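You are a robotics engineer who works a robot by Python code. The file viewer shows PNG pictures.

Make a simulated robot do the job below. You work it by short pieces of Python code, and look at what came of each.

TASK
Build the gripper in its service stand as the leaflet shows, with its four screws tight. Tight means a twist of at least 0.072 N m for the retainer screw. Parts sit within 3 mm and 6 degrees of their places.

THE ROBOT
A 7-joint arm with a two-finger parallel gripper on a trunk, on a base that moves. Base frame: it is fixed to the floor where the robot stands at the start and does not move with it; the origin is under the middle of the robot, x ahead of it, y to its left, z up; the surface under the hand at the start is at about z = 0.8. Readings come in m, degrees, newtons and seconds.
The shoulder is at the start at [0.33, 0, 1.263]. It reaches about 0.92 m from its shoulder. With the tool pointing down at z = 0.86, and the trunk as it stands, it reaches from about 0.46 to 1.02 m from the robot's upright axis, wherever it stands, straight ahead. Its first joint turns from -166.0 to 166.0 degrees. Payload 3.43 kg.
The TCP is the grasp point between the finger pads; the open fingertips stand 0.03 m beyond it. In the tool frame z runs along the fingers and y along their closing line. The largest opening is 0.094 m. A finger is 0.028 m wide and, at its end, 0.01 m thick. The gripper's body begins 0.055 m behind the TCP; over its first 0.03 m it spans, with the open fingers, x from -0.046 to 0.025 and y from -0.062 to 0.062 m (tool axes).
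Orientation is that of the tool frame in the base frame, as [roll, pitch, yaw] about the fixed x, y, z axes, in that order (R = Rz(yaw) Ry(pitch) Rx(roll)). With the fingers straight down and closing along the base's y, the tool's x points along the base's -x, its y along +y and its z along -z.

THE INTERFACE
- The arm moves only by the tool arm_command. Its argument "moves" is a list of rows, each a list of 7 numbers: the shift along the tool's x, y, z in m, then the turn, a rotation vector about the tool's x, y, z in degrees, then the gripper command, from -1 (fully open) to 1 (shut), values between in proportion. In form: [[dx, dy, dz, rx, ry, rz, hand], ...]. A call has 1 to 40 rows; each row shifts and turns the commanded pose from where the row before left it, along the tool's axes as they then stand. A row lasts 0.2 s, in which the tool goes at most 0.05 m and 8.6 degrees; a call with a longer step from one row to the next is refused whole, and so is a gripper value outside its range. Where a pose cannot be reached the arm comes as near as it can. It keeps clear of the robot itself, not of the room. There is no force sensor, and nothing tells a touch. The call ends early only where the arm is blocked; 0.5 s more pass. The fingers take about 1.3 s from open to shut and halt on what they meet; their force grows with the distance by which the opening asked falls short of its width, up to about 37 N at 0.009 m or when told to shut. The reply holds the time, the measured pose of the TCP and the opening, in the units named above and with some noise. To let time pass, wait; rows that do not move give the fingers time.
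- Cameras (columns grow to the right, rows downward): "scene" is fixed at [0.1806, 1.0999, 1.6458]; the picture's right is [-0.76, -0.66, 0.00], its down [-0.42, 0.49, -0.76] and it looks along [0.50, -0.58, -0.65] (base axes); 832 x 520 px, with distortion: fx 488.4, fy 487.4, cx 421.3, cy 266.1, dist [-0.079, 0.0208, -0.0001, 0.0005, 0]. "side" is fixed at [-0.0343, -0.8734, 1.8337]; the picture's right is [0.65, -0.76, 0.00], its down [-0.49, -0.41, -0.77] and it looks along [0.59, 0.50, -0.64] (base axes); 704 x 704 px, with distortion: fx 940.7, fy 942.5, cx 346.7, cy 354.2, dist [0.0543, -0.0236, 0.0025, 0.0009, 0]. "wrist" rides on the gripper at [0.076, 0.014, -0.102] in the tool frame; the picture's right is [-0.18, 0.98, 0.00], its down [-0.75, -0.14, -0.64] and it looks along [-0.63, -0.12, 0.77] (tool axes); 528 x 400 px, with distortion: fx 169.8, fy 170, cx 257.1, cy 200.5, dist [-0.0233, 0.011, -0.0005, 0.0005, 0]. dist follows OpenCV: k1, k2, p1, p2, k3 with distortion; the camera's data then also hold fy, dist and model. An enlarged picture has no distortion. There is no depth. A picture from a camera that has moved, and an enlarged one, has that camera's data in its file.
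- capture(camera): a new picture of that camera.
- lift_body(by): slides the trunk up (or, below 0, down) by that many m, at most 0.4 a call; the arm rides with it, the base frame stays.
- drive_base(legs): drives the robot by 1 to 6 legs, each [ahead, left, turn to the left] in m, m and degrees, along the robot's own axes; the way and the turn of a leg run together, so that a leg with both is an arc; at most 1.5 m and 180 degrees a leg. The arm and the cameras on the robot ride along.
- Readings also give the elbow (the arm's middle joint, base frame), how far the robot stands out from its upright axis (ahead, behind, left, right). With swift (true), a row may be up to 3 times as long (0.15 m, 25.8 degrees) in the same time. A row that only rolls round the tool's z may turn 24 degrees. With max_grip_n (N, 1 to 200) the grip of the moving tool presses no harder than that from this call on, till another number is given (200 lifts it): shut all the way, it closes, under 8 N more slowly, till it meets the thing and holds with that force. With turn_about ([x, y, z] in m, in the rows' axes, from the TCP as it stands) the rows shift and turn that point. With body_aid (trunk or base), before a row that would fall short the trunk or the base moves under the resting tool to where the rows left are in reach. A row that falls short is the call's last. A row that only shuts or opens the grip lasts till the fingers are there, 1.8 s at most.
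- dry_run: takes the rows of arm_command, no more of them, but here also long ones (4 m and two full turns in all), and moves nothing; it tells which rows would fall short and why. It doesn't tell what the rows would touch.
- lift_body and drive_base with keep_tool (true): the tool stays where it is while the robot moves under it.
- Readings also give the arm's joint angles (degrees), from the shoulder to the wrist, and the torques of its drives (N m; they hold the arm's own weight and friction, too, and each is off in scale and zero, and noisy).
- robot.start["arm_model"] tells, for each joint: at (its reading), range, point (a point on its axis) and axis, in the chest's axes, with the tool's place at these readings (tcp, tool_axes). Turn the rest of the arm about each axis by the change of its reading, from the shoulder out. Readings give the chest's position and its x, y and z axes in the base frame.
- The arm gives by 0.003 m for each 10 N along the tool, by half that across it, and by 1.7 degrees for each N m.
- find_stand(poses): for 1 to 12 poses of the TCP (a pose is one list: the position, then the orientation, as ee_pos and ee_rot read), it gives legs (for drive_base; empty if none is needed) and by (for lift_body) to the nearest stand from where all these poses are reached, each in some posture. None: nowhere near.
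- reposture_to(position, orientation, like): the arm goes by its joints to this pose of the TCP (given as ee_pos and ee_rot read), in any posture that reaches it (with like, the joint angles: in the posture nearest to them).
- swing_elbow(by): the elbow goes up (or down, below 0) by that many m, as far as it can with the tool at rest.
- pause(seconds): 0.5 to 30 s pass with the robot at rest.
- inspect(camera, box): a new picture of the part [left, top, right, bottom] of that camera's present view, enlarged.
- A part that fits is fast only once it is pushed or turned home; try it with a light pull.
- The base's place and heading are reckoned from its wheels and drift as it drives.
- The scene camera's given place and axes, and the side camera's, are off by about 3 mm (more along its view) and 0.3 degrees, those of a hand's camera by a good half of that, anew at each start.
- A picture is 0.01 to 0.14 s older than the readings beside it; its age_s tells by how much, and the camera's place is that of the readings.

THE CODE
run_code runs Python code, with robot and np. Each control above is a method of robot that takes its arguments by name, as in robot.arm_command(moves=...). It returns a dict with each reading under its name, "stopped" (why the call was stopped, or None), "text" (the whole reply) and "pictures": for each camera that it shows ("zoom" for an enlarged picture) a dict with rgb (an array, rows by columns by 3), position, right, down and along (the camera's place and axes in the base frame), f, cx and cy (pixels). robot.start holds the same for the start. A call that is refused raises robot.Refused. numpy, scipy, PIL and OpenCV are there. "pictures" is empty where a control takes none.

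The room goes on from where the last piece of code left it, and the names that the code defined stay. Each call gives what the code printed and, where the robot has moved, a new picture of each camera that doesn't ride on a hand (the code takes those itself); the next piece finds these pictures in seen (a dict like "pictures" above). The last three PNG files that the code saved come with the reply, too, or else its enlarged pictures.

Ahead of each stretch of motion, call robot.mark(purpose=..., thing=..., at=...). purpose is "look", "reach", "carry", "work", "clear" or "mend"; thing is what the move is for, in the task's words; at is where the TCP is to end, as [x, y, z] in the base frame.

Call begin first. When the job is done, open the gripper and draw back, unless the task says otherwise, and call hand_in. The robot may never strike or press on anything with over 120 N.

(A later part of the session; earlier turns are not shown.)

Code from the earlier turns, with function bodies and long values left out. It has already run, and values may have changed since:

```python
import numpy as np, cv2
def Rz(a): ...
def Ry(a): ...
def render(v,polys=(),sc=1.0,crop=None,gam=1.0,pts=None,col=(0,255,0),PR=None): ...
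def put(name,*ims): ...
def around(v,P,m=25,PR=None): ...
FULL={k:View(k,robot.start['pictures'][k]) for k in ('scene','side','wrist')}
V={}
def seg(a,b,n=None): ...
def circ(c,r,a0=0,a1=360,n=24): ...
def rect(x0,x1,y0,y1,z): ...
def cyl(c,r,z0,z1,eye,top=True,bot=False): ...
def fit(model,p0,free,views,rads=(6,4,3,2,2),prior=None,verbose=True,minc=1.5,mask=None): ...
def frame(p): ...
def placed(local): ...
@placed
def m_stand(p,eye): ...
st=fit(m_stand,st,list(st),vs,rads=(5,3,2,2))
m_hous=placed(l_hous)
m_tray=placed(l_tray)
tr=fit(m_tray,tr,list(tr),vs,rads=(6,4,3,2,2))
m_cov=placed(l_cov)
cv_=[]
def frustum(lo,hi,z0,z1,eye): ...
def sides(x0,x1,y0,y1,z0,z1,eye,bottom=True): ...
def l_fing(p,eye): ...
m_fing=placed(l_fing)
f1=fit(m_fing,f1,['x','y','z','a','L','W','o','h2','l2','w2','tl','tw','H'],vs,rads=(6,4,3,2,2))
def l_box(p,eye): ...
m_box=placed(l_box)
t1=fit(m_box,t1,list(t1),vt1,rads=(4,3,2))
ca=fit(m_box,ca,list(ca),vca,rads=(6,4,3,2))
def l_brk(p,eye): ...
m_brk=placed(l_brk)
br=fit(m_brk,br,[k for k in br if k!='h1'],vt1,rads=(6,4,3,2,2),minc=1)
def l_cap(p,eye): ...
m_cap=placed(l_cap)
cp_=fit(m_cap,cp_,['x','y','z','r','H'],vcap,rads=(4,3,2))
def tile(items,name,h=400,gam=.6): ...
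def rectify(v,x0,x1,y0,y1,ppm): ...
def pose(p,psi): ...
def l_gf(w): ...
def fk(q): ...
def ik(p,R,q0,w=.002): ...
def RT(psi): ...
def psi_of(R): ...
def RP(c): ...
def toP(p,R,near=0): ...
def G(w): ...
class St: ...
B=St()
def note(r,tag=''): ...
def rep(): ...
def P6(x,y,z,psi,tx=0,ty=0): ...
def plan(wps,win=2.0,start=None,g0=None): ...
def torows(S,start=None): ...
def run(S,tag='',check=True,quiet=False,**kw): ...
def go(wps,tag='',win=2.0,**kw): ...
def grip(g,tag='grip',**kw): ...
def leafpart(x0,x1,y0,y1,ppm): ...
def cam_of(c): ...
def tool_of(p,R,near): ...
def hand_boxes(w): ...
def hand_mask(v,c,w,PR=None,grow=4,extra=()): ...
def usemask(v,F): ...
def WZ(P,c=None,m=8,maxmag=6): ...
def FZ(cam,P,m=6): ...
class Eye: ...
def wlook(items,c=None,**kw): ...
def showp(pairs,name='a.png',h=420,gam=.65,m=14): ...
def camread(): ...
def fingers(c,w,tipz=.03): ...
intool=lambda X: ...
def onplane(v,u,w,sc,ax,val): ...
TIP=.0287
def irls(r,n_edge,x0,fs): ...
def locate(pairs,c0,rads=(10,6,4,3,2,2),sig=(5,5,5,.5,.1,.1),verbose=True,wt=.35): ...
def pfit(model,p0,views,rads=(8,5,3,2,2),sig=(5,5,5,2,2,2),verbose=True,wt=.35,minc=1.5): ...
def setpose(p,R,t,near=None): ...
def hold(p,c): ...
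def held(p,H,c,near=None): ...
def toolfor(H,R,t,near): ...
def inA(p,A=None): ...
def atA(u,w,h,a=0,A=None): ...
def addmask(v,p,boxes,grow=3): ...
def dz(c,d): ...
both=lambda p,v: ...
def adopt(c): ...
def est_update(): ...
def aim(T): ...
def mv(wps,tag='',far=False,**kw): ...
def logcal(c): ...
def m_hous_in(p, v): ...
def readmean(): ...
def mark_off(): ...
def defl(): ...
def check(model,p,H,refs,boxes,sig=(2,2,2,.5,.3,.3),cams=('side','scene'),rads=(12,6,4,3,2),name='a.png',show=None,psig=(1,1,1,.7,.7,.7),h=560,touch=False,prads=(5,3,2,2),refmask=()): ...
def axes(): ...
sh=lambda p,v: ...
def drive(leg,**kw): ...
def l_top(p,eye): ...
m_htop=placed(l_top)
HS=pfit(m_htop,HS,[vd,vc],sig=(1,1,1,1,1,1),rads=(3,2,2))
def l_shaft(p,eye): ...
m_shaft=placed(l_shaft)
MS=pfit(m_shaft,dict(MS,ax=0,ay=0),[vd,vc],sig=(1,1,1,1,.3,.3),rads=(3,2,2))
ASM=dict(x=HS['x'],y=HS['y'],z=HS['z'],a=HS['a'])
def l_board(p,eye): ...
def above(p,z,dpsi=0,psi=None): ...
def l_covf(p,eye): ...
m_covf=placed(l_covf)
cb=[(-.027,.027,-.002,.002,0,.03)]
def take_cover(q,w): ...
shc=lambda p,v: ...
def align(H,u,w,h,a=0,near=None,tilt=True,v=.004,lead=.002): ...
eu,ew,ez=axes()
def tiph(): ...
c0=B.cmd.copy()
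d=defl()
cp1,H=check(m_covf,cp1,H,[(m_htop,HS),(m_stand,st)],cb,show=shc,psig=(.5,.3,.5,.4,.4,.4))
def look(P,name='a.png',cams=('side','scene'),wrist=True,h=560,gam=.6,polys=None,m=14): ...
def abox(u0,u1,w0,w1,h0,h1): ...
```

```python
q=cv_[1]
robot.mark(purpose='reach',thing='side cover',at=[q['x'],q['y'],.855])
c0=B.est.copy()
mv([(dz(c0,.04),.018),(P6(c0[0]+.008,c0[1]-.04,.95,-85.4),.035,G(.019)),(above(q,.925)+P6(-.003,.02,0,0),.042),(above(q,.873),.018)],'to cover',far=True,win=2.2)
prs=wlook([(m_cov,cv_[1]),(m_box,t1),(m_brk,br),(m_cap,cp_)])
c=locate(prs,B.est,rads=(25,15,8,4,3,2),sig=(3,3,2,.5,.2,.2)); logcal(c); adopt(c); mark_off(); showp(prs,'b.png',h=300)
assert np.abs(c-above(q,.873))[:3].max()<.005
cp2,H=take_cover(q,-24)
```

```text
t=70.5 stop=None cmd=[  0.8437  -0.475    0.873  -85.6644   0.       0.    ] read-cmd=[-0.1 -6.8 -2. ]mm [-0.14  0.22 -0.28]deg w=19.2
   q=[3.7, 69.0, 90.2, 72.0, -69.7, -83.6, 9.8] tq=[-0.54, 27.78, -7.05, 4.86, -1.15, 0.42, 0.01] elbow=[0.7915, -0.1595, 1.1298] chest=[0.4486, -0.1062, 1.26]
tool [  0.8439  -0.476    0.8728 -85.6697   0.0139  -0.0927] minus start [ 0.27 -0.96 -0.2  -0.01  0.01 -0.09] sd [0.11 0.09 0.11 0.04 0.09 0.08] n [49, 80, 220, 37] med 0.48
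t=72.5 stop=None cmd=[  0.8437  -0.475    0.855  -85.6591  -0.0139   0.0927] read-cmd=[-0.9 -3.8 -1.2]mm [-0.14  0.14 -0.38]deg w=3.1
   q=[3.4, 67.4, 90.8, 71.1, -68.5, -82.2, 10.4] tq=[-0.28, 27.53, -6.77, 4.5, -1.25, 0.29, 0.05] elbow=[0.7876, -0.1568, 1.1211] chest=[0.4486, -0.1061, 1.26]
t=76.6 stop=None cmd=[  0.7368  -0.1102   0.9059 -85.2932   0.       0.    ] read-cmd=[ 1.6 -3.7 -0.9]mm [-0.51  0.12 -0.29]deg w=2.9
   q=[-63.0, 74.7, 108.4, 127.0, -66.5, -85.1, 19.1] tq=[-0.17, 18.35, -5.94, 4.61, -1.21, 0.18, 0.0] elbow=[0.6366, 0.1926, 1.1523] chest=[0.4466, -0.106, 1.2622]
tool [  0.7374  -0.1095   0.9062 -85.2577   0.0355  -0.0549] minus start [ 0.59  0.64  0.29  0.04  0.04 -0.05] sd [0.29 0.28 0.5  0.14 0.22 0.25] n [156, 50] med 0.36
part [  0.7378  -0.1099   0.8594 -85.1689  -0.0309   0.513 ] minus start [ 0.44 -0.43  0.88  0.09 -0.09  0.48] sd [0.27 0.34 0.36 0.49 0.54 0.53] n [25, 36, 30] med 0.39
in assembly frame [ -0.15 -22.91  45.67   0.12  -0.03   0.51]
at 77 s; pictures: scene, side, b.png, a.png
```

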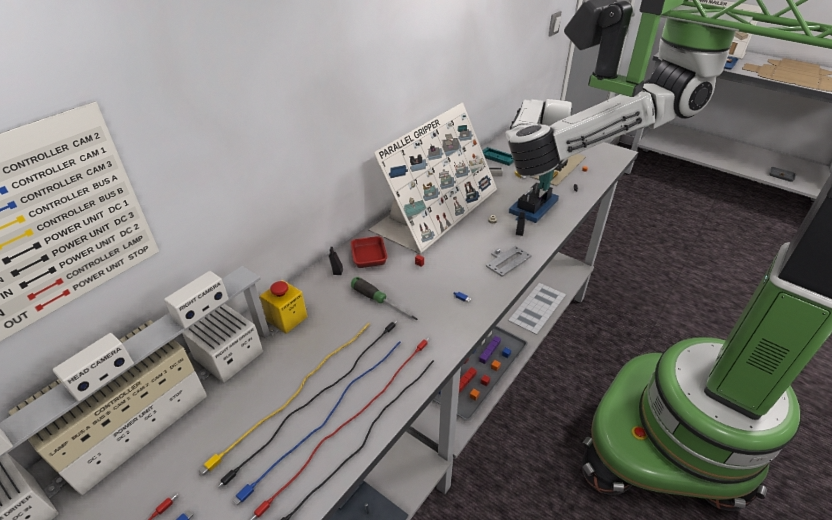

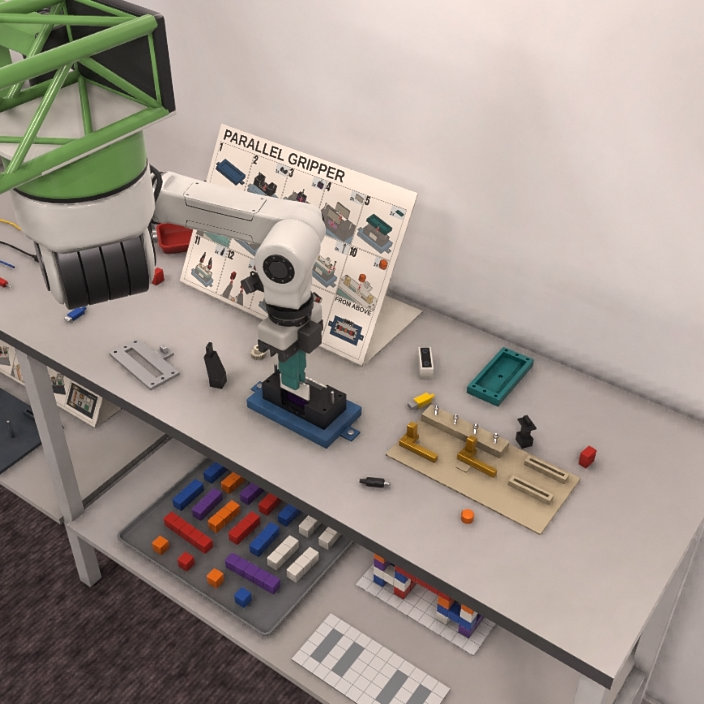

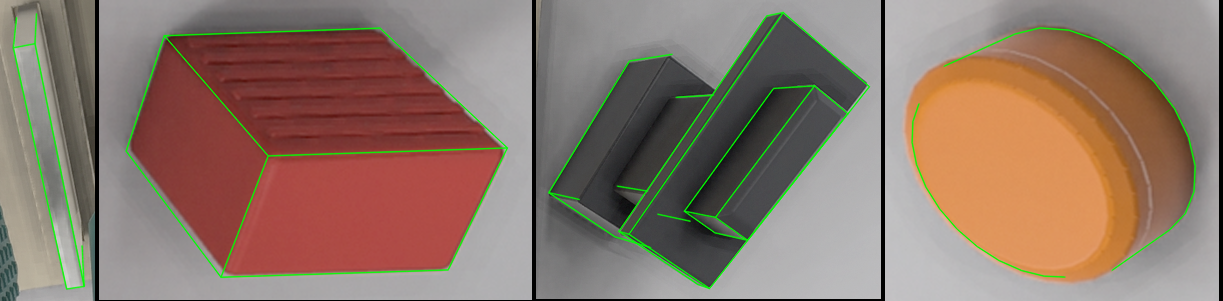

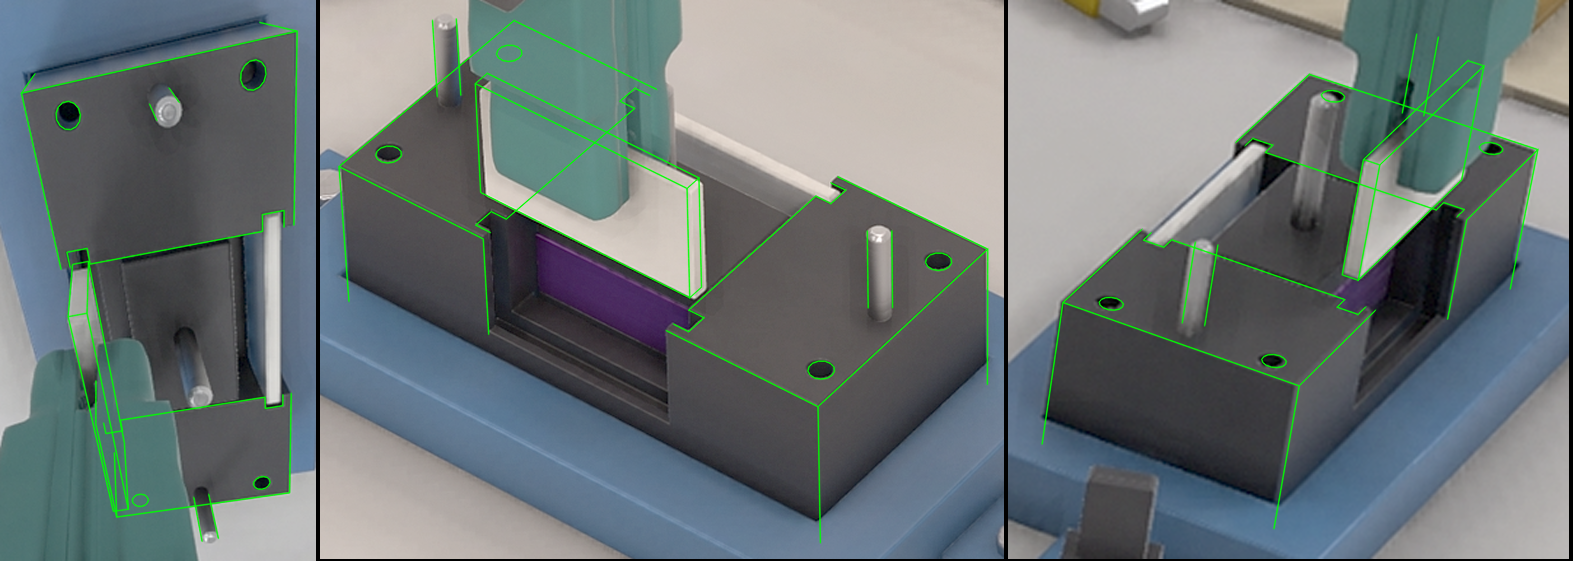

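```python
def silh(model):
    """only the outline of a convex part"""
    def m(p,v):
        P=model(p,v); R,t=frame(p); cen=np.vstack(P).mean(0); e=v.PR()[0]; allp=np.vstack(P); out=[]
        for s in P:
            n=np.cross(s[0]-e,s[-1]-e); n/=np.linalg.norm(n); d=(allp-e)@n
            if d.min()>-2e-5 or d.max()<2e-5: out.append(s)
        return out
    return m
q0=dict(cp2); q0['y']-=.0009
q=pfit(silh(m_covf),q0,B.vs,rads=(7,5,3,2,2),sig=(1,1,1,.7,.7,.7)); print(inA(q))
q=pfit(m_covf,q,B.vs,rads=(2,2),sig=(.5,.5,.5,.5,.5,.5)); print(inA(q),hold(q,B.est)[1]*1000)
tile([(m_covf,q,v) for v in B.vs],'a.png',560,gam=.8)
```

```text
part [  0.7377  -0.1114   0.8597 -85.2262   0.0901   0.3097] minus start [-0.14 -0.58  0.35 -0.06  0.12 -0.2 ] sd [0.2  0.23 0.27 0.38 0.54 0.58] n [23, 30, 23] med 0.25
[  1.31 -23.17  46.02   0.07   0.09   0.31]
part [  0.7377  -0.1115   0.8598 -85.2051   0.1291   0.2314] minus start [-0.   -0.08  0.04  0.02  0.04 -0.08] sd [0.16 0.17 0.21 0.29 0.41 0.34] n [43, 49, 30] med 0.37
[  1.39 -23.18  46.06   0.09   0.13   0.23] [-2.0039  0.1336 46.4323]
at 77 s; pictures: a.png
```

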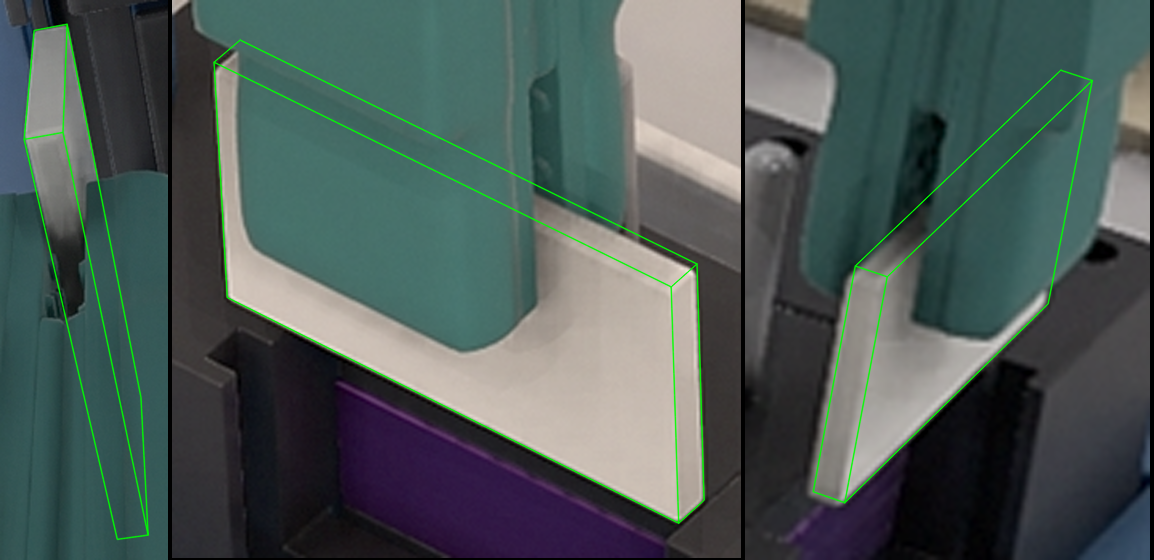

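```python
cp2=dict(q,H=.029); H=hold(cp2,B.est)
align(H,0,-24,39.5,tilt=False)
cp2,H=check(m_covf,cp2,H,[(m_htop,HS),(m_stand,st)],cb,show=shc,psig=(.3,.3,.3,.3,.3,.3),prads=(3,2,2))
```

```text
t=77.7 stop=None cmd=[  0.7364  -0.1082   0.8997 -85.381    0.       0.    ] read-cmd=[ 0.8 -5.1 -2.5]mm [-0.42  0.12 -0.29]deg w=2.9
   q=[-63.3, 74.3, 109.3, 126.7, -65.6, -84.6, 19.4] tq=[-0.16, 18.34, -5.31, 4.46, -1.17, 0.17, 0.02] elbow=[0.6352, 0.198, 1.1504] chest=[0.4467, -0.1061, 1.2622]
tool [  0.7361  -0.1086   0.8995 -85.2618   0.0346  -0.1012] minus start [-0.32 -0.38 -0.17  0.08 -0.   -0.05] sd [0.27 0.25 0.48 0.15 0.22 0.25] n [156, 51] med 0.36
part [  0.7365  -0.1106   0.8531 -85.2165   0.2146   0.3047] minus start [-0.   -0.04  0.07 -0.01  0.04  0.08] sd [0.13 0.14 0.18 0.22 0.27 0.24] n [42, 51, 30] med 0.41
in assembly frame [  0.4  -24.31  39.4    0.08   0.21   0.3 ]
at 78 s; pictures: scene, side, a.png
```

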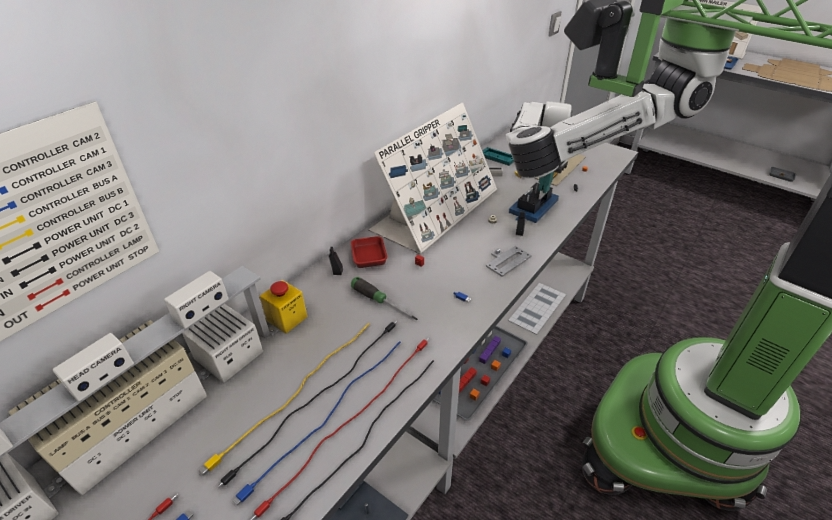

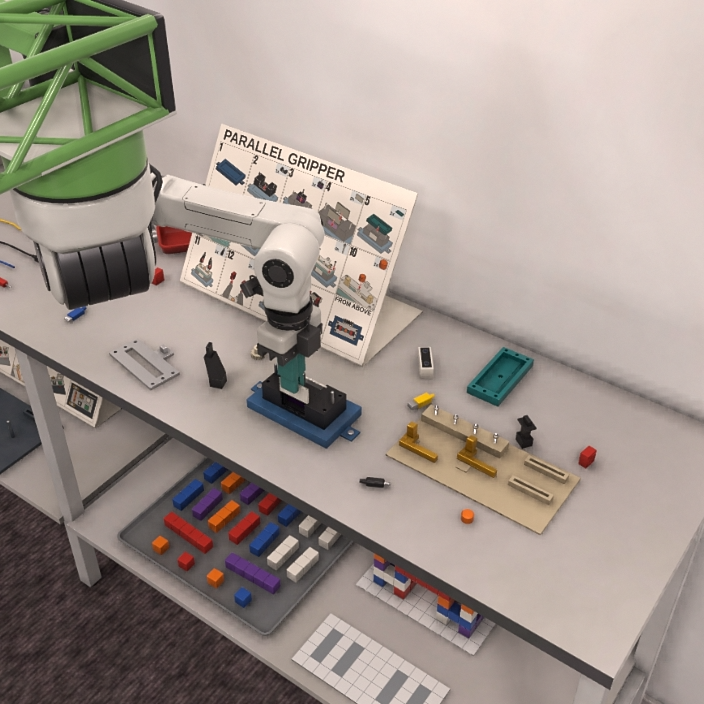

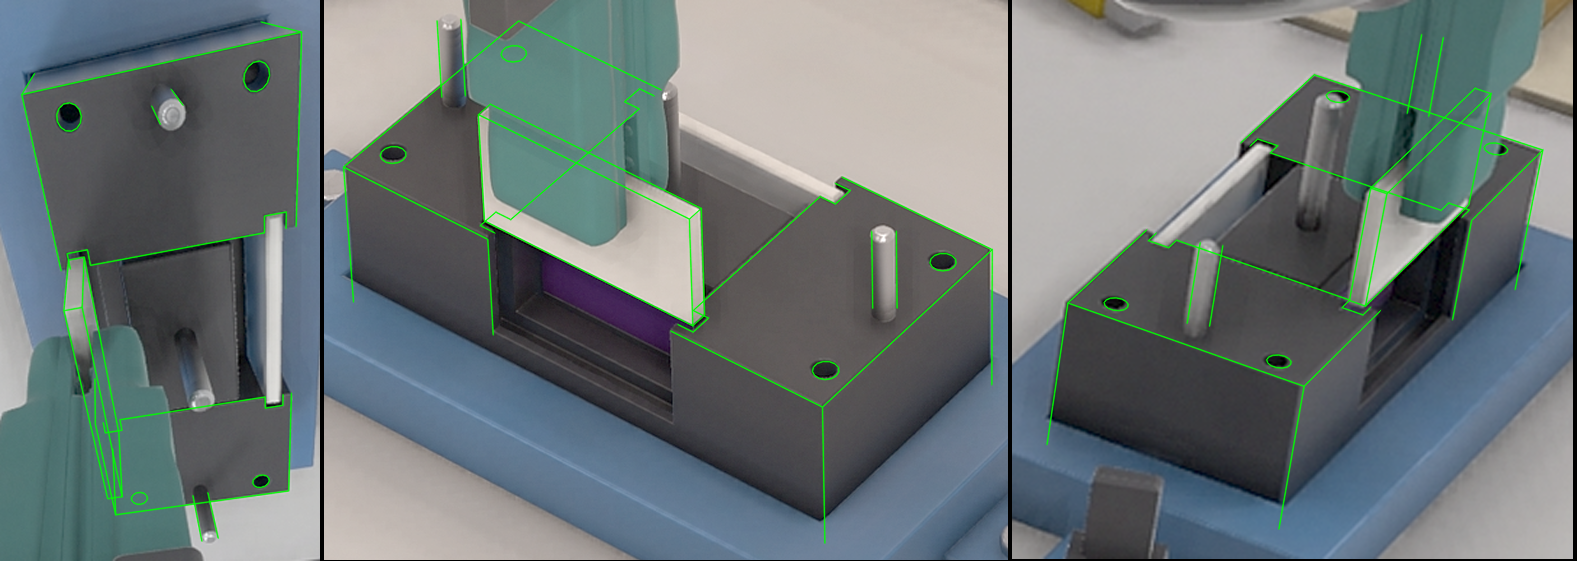

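```python
c0=B.cmd.copy()
go([(c0+.35*ew-.45*eu-.8*ez,.001),(c0+.35*ew-.45*eu-5*ez,.0025)],'enter slot',win=1); est_update(); d=defl(); print(d.round(1))
if d[2]<1.8:
    go([(B.cmd-(tiph()-41.5)*ez,.004)],'lower cover',win=1.5); est_update(); d=defl(); print(d.round(1))
    if d[2]<2.3:
        robot.mark(purpose='clear',thing='side cover',at=[float(x) for x in dz(B.est,.06)[:3]]); grip(G(.010))
vs=look(abox(-40,40,-29,29,5,50))
```

```text
t=78.9 stop=None cmd=[  0.7364  -0.1081   0.8945 -85.381    0.       0.    ] read-cmd=[ 1.1 -4.  -1.6]mm [-0.42  0.12 -0.29]deg w=2.9
   q=[-63.5, 74.0, 109.9, 126.4, -65.0, -84.3, 19.6] tq=[-0.2, 18.04, -5.29, 4.91, -1.16, 0.46, 0.09] elbow=[0.633, 0.198, 1.1475] chest=[0.4466, -0.1061, 1.2622]
[-0.9 -0.1  0.6 -0.  -0.  -0. ]
t=80.1 stop=None cmd=[  0.7364  -0.1081   0.8839 -85.381    0.       0.    ] read-cmd=[-0.5 -3.1 -0.3]mm [-0.42  0.12 -0.29]deg w=2.9
   q=[-63.6, 73.3, 111.1, 125.7, -63.7, -83.6, 20.0] tq=[-0.28, 17.6, -5.36, 4.71, -1.21, 0.42, 0.1] elbow=[0.6289, 0.1951, 1.142] chest=[0.4466, -0.1061, 1.2622]
[-1.4  0.5  0.9 -0.1  0.   0. ]
t=80.9 stop=None cmd=[  0.7364  -0.1081   0.8839 -85.381    0.       0.    ] read-cmd=[-0.4 -3.  -0.6]mm [-0.42  0.12 -0.29]deg w=9.5
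   q=[-63.6, 73.2, 111.1, 125.7, -63.7, -83.5, 20.0] tq=[-0.07, 18.92, -5.54, 5.21, -1.24, 0.32, 0.03] elbow=[0.6289, 0.1951, 1.142] chest=[0.4466, -0.1061, 1.2622]
at 81 s; pictures: scene, side, a.png
```

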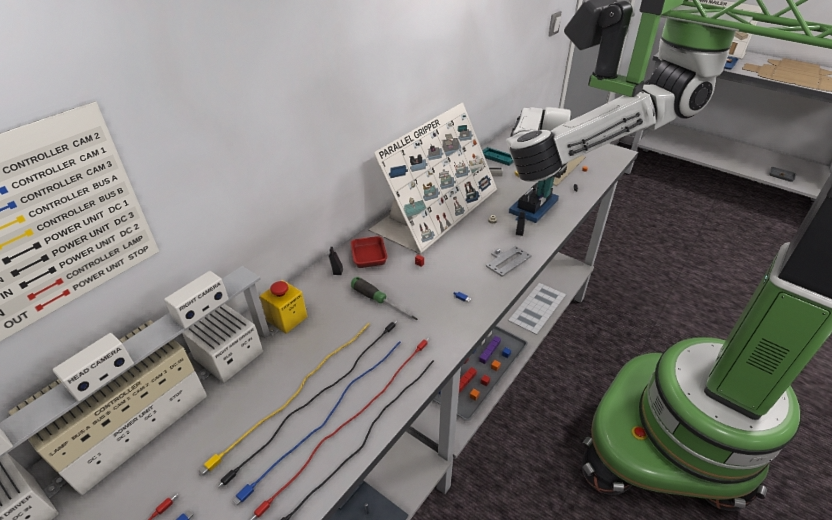

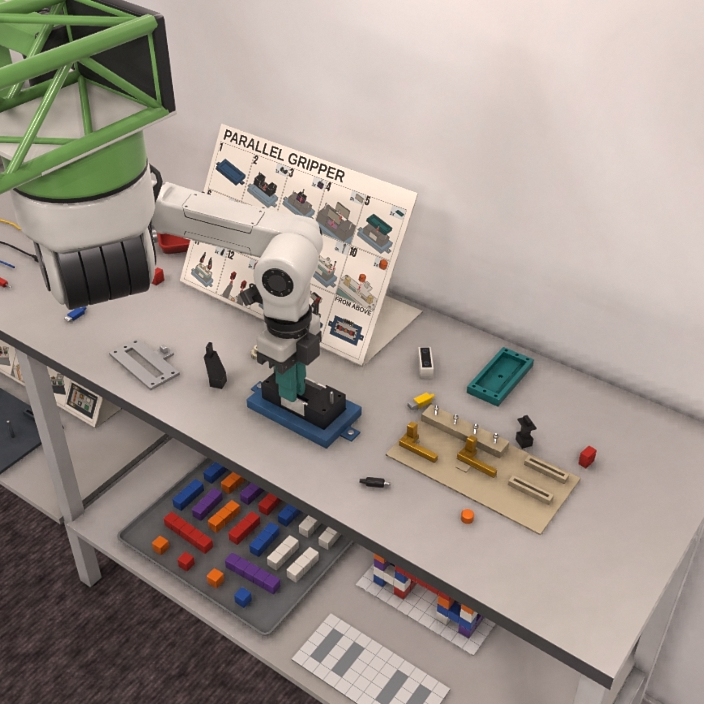

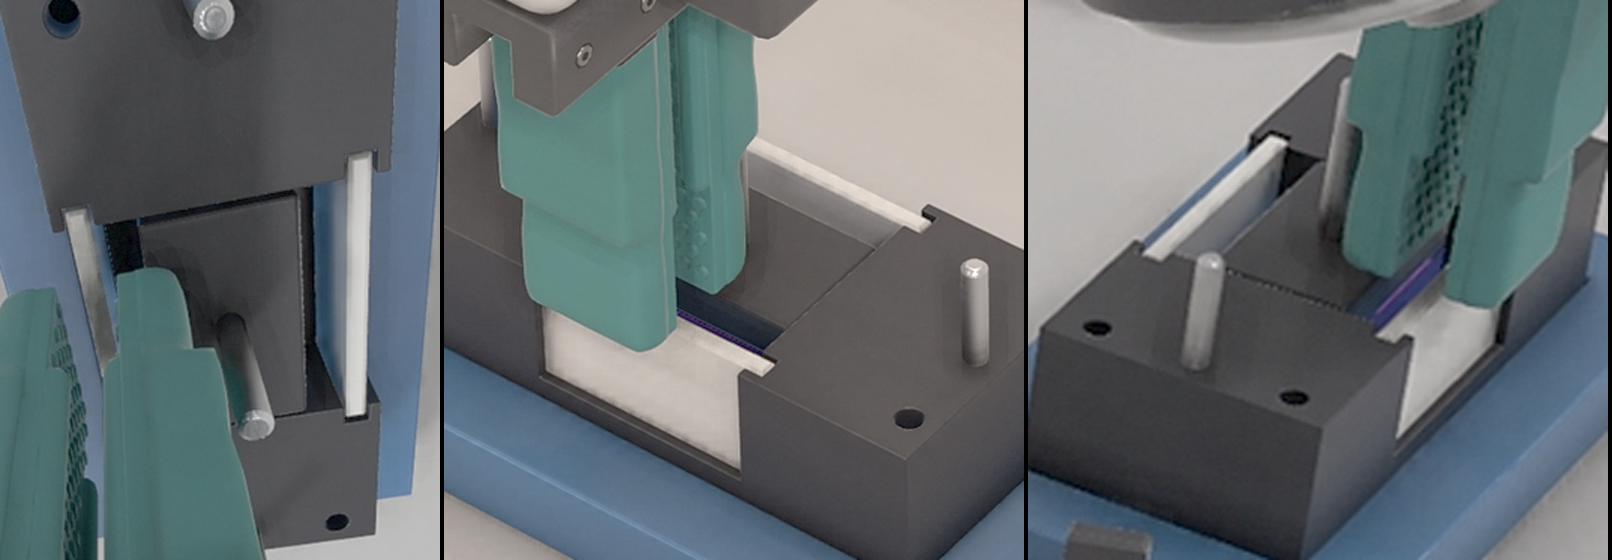

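```python
def grasp(p,tip,psi=0,lean=0,near=0):
    """tool pose with the fingertips' middle at tip (mm, part frame); lean moves the wrist to the camera's side"""
    R,t=frame(p); Rt=R@Rz(psi)@Ry(-lean)@RT(0); return toP(t+R@np.array(tip)/1000-TIP*Rt[:,2],Rt,near)
Tg=grasp(tr,(1.3,0,5.2),0,15); print(Tg)
robot.mark(purpose='reach',thing='tray',at=[float(x) for x in Tg[:3]])
c0=B.est.copy(); pre=dz(Tg,.026)
mv([(dz(c0,.04),.018),(P6(.77,-.16,.955,-70),.035,G(.03)),(dz(pre,.04)+P6(-.025,0,0,0),.04,G(.074)),(pre,.018)],'to tray',far=True,win=2.2)
print(B.r['stands out'],B.r['robot x, y, heading'])
prs=wlook([(m_tray,tr),(m_box,ca),(m_brk,br)])
c=locate(prs[:1]+prs[2:],B.est,rads=(25,15,8,4,3,2),sig=(3,3,2,.5,.3,.3)); prs[1][0].pose=cam_of(c); logcal(c); adopt(c); mark_off(); showp(prs,'a.png',h=450)
```

```text
[  1.0228  -0.3036   0.8367   5.2669   1.3769 -14.9367]
t=85.5 stop=None cmd=[  1.0228  -0.3036   0.8627   5.2669   1.3769 -14.9367] read-cmd=[ 1.4 -5.9 -0.7]mm [-0.24  0.14 -0.09]deg w=74.0
   q=[-15.6, 63.3, 79.9, 68.1, -49.0, -80.1, -55.7] tq=[-0.45, 28.71, -6.31, 6.3, -0.93, 0.56, -0.02] elbow=[0.7795, -0.0439, 1.0995] chest=[0.4467, -0.1062, 1.2624]
[0.949, 0.45, 0.319, 0.332] [0.1174, -0.1073, 0.9]
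tool [  1.0227  -0.3024   0.865    5.2255   1.4298 -15.0796] minus start [-0.13  1.18  2.32 -0.04  0.05 -0.14] sd [0.16 0.22 0.23 0.08 0.24 0.15] n [194, 73] med 0.15
at 86 s; pictures: scene, side, a.png
```

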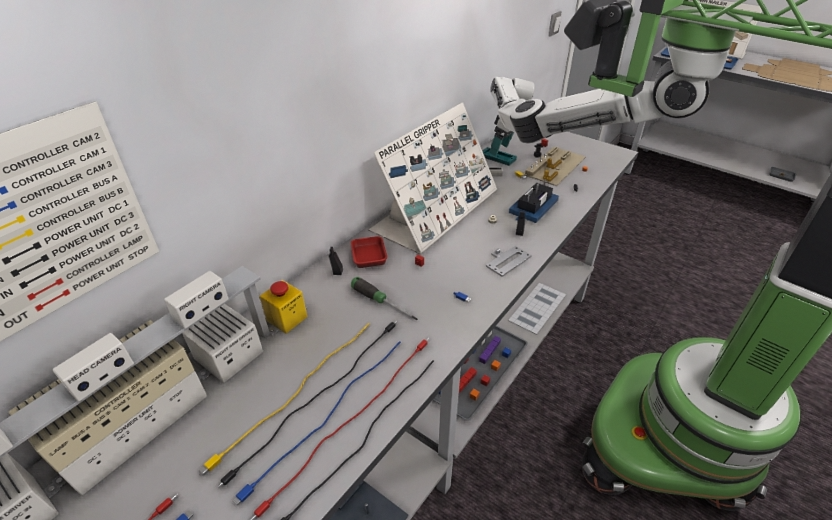

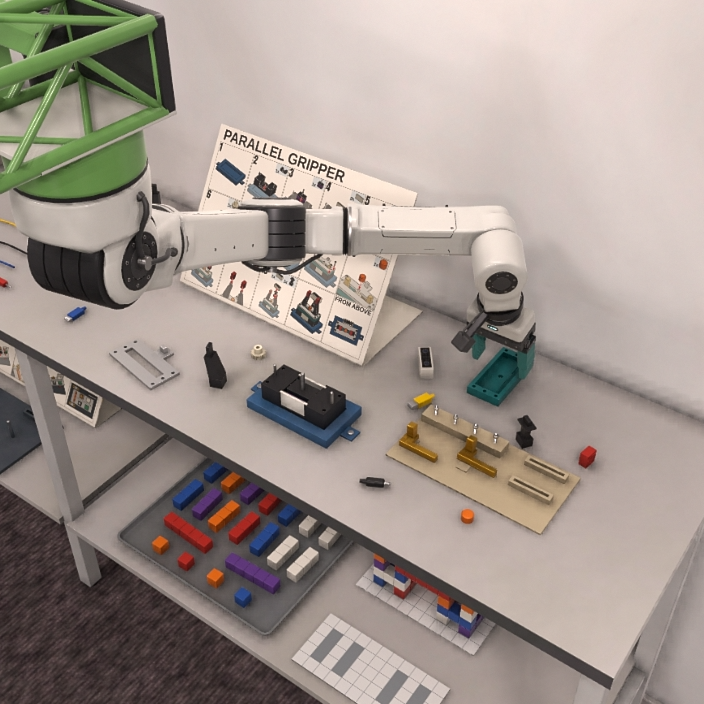

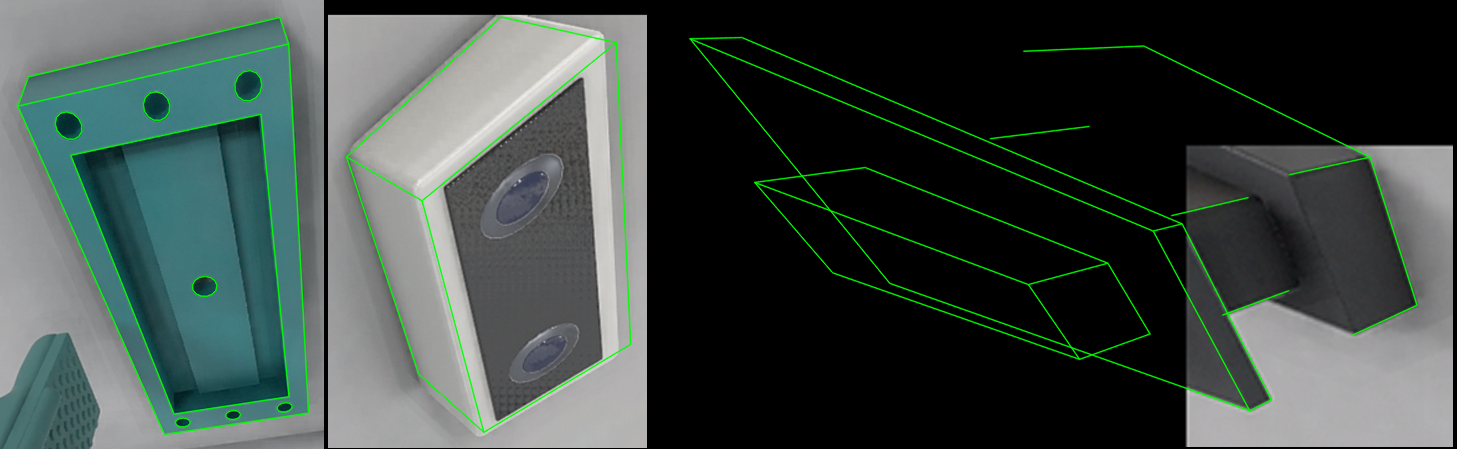

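```python
V['w_tray']=prs[0][0]; V['w_cam']=WZ(m_box(dict(ca,L=.064,W=.028),Eye(cam_of(B.est)[0])))
def l_camp(p,eye):
    L,W,H=p['L']/2,p['W']/2,p['H']; c=.0006; ex,ey=np.sign(eye[0]),np.sign(eye[1]); out=rect(-p['l']/2,p['l']/2,-p['w']/2,p['w']/2,H+.0004)
    out+=[circ((s*p['d'],0,H+.0005),p['r'],n=14) for s in(-1,1)]
    return out
m_camp=placed(l_camp)
def m_camo(p,v): return m_camp(p,v)+silh(m_box)(p,v)
ca2=dict(ca,x=.9707,y=-.1916,z=.8038,a=40.9,L=.0555,W=.0218,H=.0238,l=.05,w=.016,d=.0157,r=.005)
vca=[V['w_cam'],V['d_tray'],V['c_kit']]
addmask(V['c_kit'],dict(x=0,y=0,z=0,a=0),[]); V['c_kit'].m[:, :105]=True
ca2=fit(m_camo,ca2,['x','y','a','L','W','H','l','w','d','r'],vca,rads=(6,4,3,2,2),mask=usemask); ca=ca2; V['c_kit'].m=None
def l_groove(p,eye):
    return [seg((-.035,s*p['gw'],p['hf']),(.035,s*p['gw'],p['hf']),20) for s in(-1,1)]
g=fit(placed(l_groove),dict(tr,gw=.0125),['gw'],[V['w_tray'],V['d_tray']],rads=(6,4,2),minc=.8)
vd=FZ('side',m_hous(HS,FULL['side'])); vc=FZ('scene',m_hous(HS,FULL['scene'])); vd.m=None; vc.m=None
HS=pfit(m_htop,HS,[vd,vc],sig=(1,1,1,1,1,1),rads=(3,2,2)); print(inA(HS))
ASM=dict(x=HS['x'],y=HS['y'],z=HS['z'],a=HS['a'])
MS=pfit(m_shaft,dict(MS,ax=0,ay=0),[vd,vc],sig=(1,1,1,1,.3,.3),rads=(3,2,2)); print(inA(MS))
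tile([(m_camo,ca,v) for v in vca]+[(lambda p,v:placed(l_groove)(g,v)+m_tray(tr,v),None,V['w_tray'])],'a.png',450)
```

```text
x=970.57(0.05) y=-191.52(0.06) a=40.95(0.08) L=56.40(0.19) W=21.62(0.08) H=23.07(0.07) l=51.97(0.14) w=15.91(0.06) d=15.83(0.13) r=5.02(0.06) | n [113, 124, 67] med 0.35
gw=11.80(0.03) | n [36, 36] med 0.08
part [  0.7598  -0.1077   0.8137 -85.4219  -0.0809  -0.007 ] minus start [-0.9   0.55 -0.03 -0.13  0.05  0.  ] sd [0.18 0.14 0.13 0.11 0.21 0.13] n [233, 232] med 0.24
[-0.63 -0.85 -0.03 -0.13 -0.08 -0.01]
part [  0.7599  -0.1082   0.8185 -85.2872   0.0257  -0.0116] minus start [-0.89  0.51  0.    0.09  0.03 -0.01] sd [0.3  0.27 0.28 0.72 0.28 0.26] n [58, 59] med 0.21
[ 0.55  0.08  4.76  0.13  0.03 -0.01]
at 86 s; pictures: a.png
```

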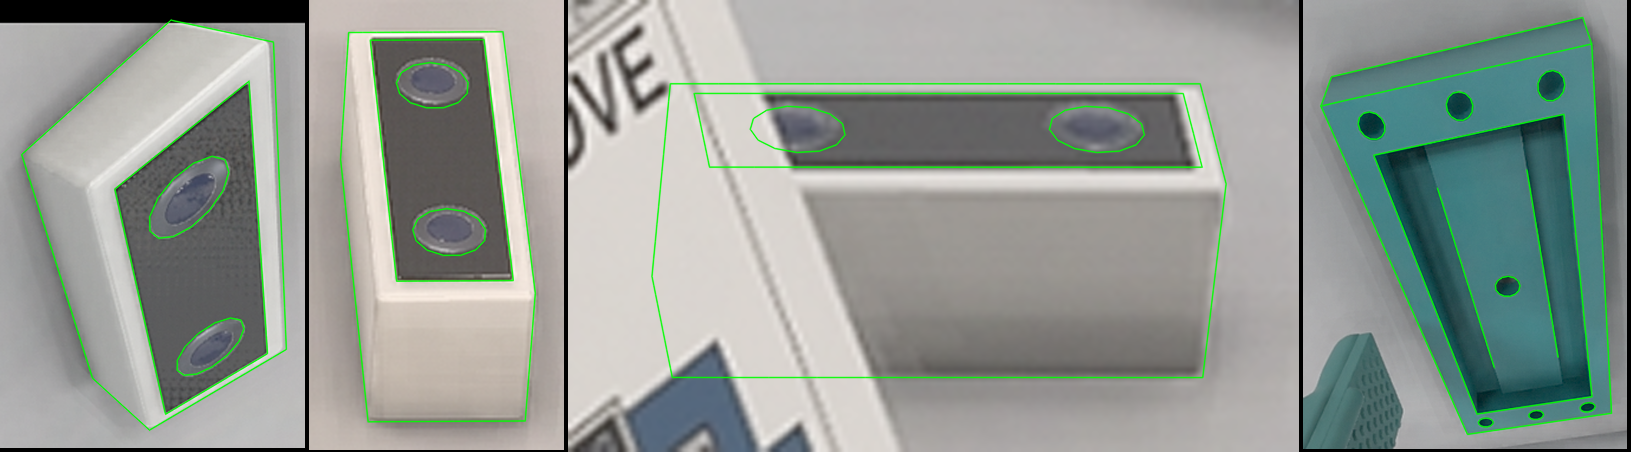

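```python
mv([(dz(Tg,.012),.012),(Tg,.008)],'down tray',quiet=True,win=1.5)
prs=wlook([(m_tray,tr)]); c=locate(prs,B.est,rads=(12,6,3,2),sig=(2,2,2,.3,.2,.2)); adopt(c); mark_off()
grip(1.)
v=WZ(m_tray(tr,Eye(cam_of(B.est)[0])))
tp=pfit(m_tray,tr,[v],rads=(10,6,4,2,2),sig=(2,2,1,1,.5,.5)); H=hold(tp,B.est)
assert .054<B.r['width']<.06
pre=toolfor(H,*atA(0,0,73.5),-85)
robot.mark(purpose='carry',thing='tray',at=[float(x) for x in dz(pre,-.036)[:3]])
c0=B.est.copy()
via=lambda x,y,z,a:toolfor(H,Rz(a),np.array([x,y,z]),a)
mv([(dz(c0,.025),.012),(via(1.0,-.30,.895,0),.03),(via(.87,-.235,.925,-42),.04),(dz(pre,.028)+P6(.004,-.006,0,0),.035),(pre,.012)],'carry tray',far=True,win=2.2)
tb=[(-.062,.062,-.029,.029,0,.015)]
tp=held(tp,H,B.est,near=-85)
def l_pins(p,eye): return sum([cyl((s*.056,0),.00247,.04,.0585,eye,top=False) for s in(-1,1)],[])
m_pins=placed(l_pins)
sht=lambda p,v:m_tray(p,v)+m_htop(HS,v)
tp,H=check(m_tray,tp,H,[(m_stand,st),(m_htop,HS),(m_fing,f1)],tb,show=sht,rads=(25,15,8,4,3,2),sig=(3,3,2,.5,.3,.3),refmask=[(HS,[(-.062,.062,-.029,.029,0,.038)])][:0])
```

```text
tool [  1.0226  -0.3015   0.8348   5.2293   1.4097 -15.0138] minus start [-0.21  2.08 -1.91 -0.04  0.03 -0.08] sd [0.16 0.13 0.25 0.13 0.19 0.14] n [186] med 0.18
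t=88.2 stop=None cmd=[  1.0226  -0.3015   0.8348   5.3082   1.324  -14.7938] read-cmd=[ 1.  -7.6 -2.4]mm [-0.29  0.09 -0.24]deg w=57.0
   q=[-14.8, 60.9, 80.1, 64.9, -47.3, -77.0, -54.4] tq=[-0.46, 27.42, -5.95, 6.03, -0.86, 0.75, 0.03] elbow=[0.7749, -0.0529, 1.0855] chest=[0.4467, -0.1061, 1.2624]
part [ 1.0285 -0.3009  0.8037  5.3895 -0.0696  0.0572] minus start [-0.36  2.17 -0.1   0.12 -0.07  0.06] sd [0.2  0.15 0.25 0.15 0.37 0.17] n [179] med 0.15
t=92.8 stop=None cmd=[  0.7592  -0.1017   0.9183 -85.5914 -15.0838  -1.2693] read-cmd=[-0.7 -8.2 -3.2]mm [ 0.   -0.16 -0.01]deg w=57.0
   q=[-73.7, 71.5, 105.9, 123.2, -74.5, -74.8, 35.2] tq=[0.16, 18.3, -6.39, 5.21, -1.53, 0.77, 0.04] elbow=[0.5759, 0.2176, 1.1302] chest=[0.4467, -0.1052, 1.2607]
tool [  0.7583  -0.105    0.9168 -85.4955 -15.2784  -1.2687] minus start [-0.9  -3.32 -1.54  0.1  -0.19  0.  ] sd [0.44 0.43 0.81 0.26 0.24 0.23] n [59, 80, 0] med 0.42
part [  0.7588  -0.1113   0.8852 -85.3624  -0.0221  -0.2465] minus start [-0.08 -0.23 -0.43 -0.03  0.02 -0.05] sd [0.1  0.1  0.1  0.1  0.28 0.12] n [175, 148, 71] med 0.24
in assembly frame [ 3.57 -1.28 71.55  0.06 -0.02 -0.25]
at 93 s; pictures: scene, side, a.png
```

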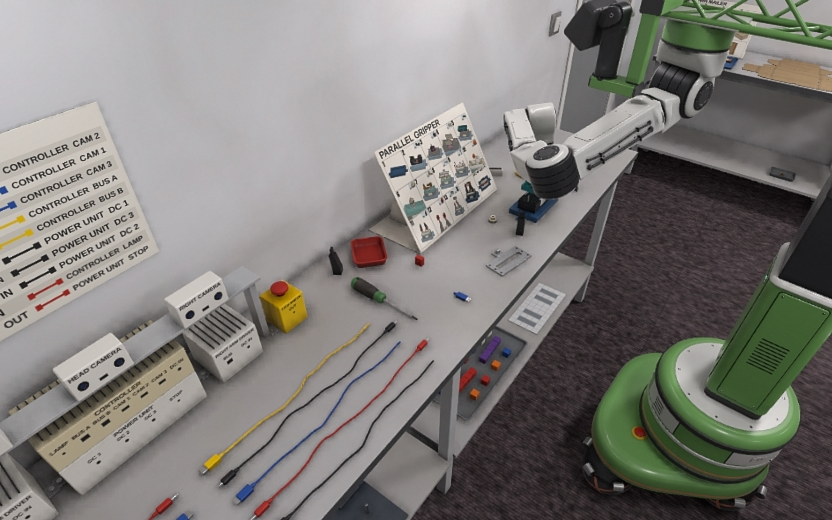

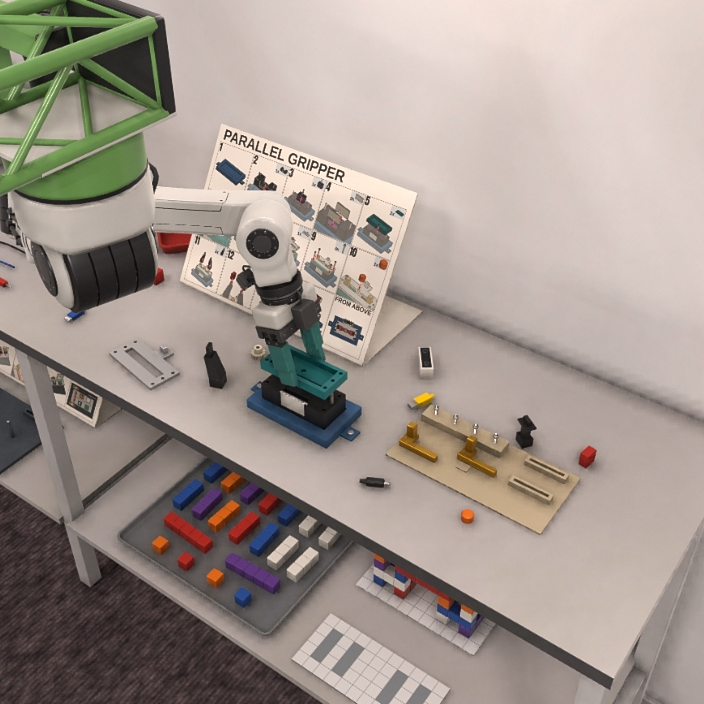

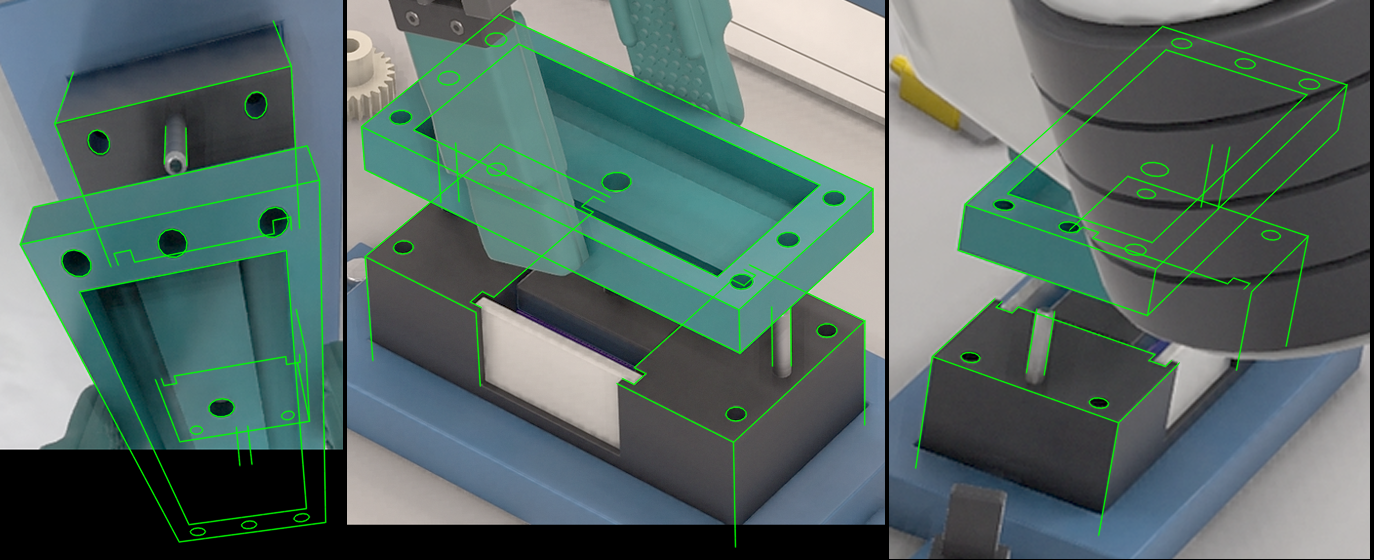

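```python
align(H,.2,0,71.0,lead=.0008,v=.003)
refs=[(m_stand,st),(m_htop,HS)]
tp,H=check(m_tray,tp,H,refs,tb,show=sht,psig=(.5,.5,.5,.3,.3,.3),name=None)
e=inA(tp)
if abs(e[0]-.4)<1.2 and abs(e[1])<1.2:
    eu,ew,ez=axes(); c0=B.cmd-(e[0]-.2)*eu-e[1]*ew
    go([(c0-.7*ez,.0012),(c0-5*ez,.003)],'enter shaft',win=1); est_update(); d=defl(); print(d.round(1))
    if d[2]<1.8: go([(B.cmd-(e[2]-5-61.5)*ez,.003)],'lower tray',win=1); est_update()
tp,H=check(m_tray,tp,H,refs,tb,show=sht,psig=(.5,.5,.5,.3,.3,.3))
```

```text
t=93.8 stop=None cmd=[  0.7593  -0.1017   0.9162 -85.6539 -14.8377  -1.2553] read-cmd=[ 1.4 -2.6 -0.1]mm [-0.68 -0.   -0.18]deg w=57.0
   q=[-74.0, 71.9, 105.8, 123.1, -74.7, -74.8, 36.2] tq=[0.17, 17.91, -5.92, 5.08, -1.51, 0.74, 0.01] elbow=[0.5751, 0.2245, 1.1379] chest=[0.4468, -0.1052, 1.2607]
tool [  0.7604  -0.1005   0.9176 -85.7538 -14.9696  -1.2954] minus start [ 1.09  1.14  1.38 -0.2   0.06 -0.04] sd [0.46 0.44 0.81 0.26 0.24 0.24] n [59, 66] med 0.45
part [  0.7607  -0.1065   0.8863 -85.8098   0.1914   0.1501] minus start [-0.18  0.2   0.19 -0.2   0.1   0.09] sd [0.1  0.1  0.1  0.1  0.23 0.12] n [176, 147, 75] med 0.42
in assembly frame [-1.1   1.04 72.56 -0.39  0.19  0.15]
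tool [  0.7603  -0.1004   0.9179 -85.7843 -14.9918  -1.3137] minus start [-0.08  0.11  0.3  -0.03 -0.02 -0.02] sd [0.46 0.44 0.81 0.26 0.24 0.25] n [59, 66] med 0.45
part [  0.7606  -0.1065   0.8863 -85.8652   0.3003   0.151 ] minus start [-0.03 -0.14 -0.21 -0.03  0.08  0.02] sd [0.1  0.11 0.1  0.1  0.22 0.12] n [172, 147, 74] med 0.36
in assembly frame [-1.07  0.93 72.65 -0.44  0.3   0.15]
at 94 s; pictures: scene, side, a.png
```

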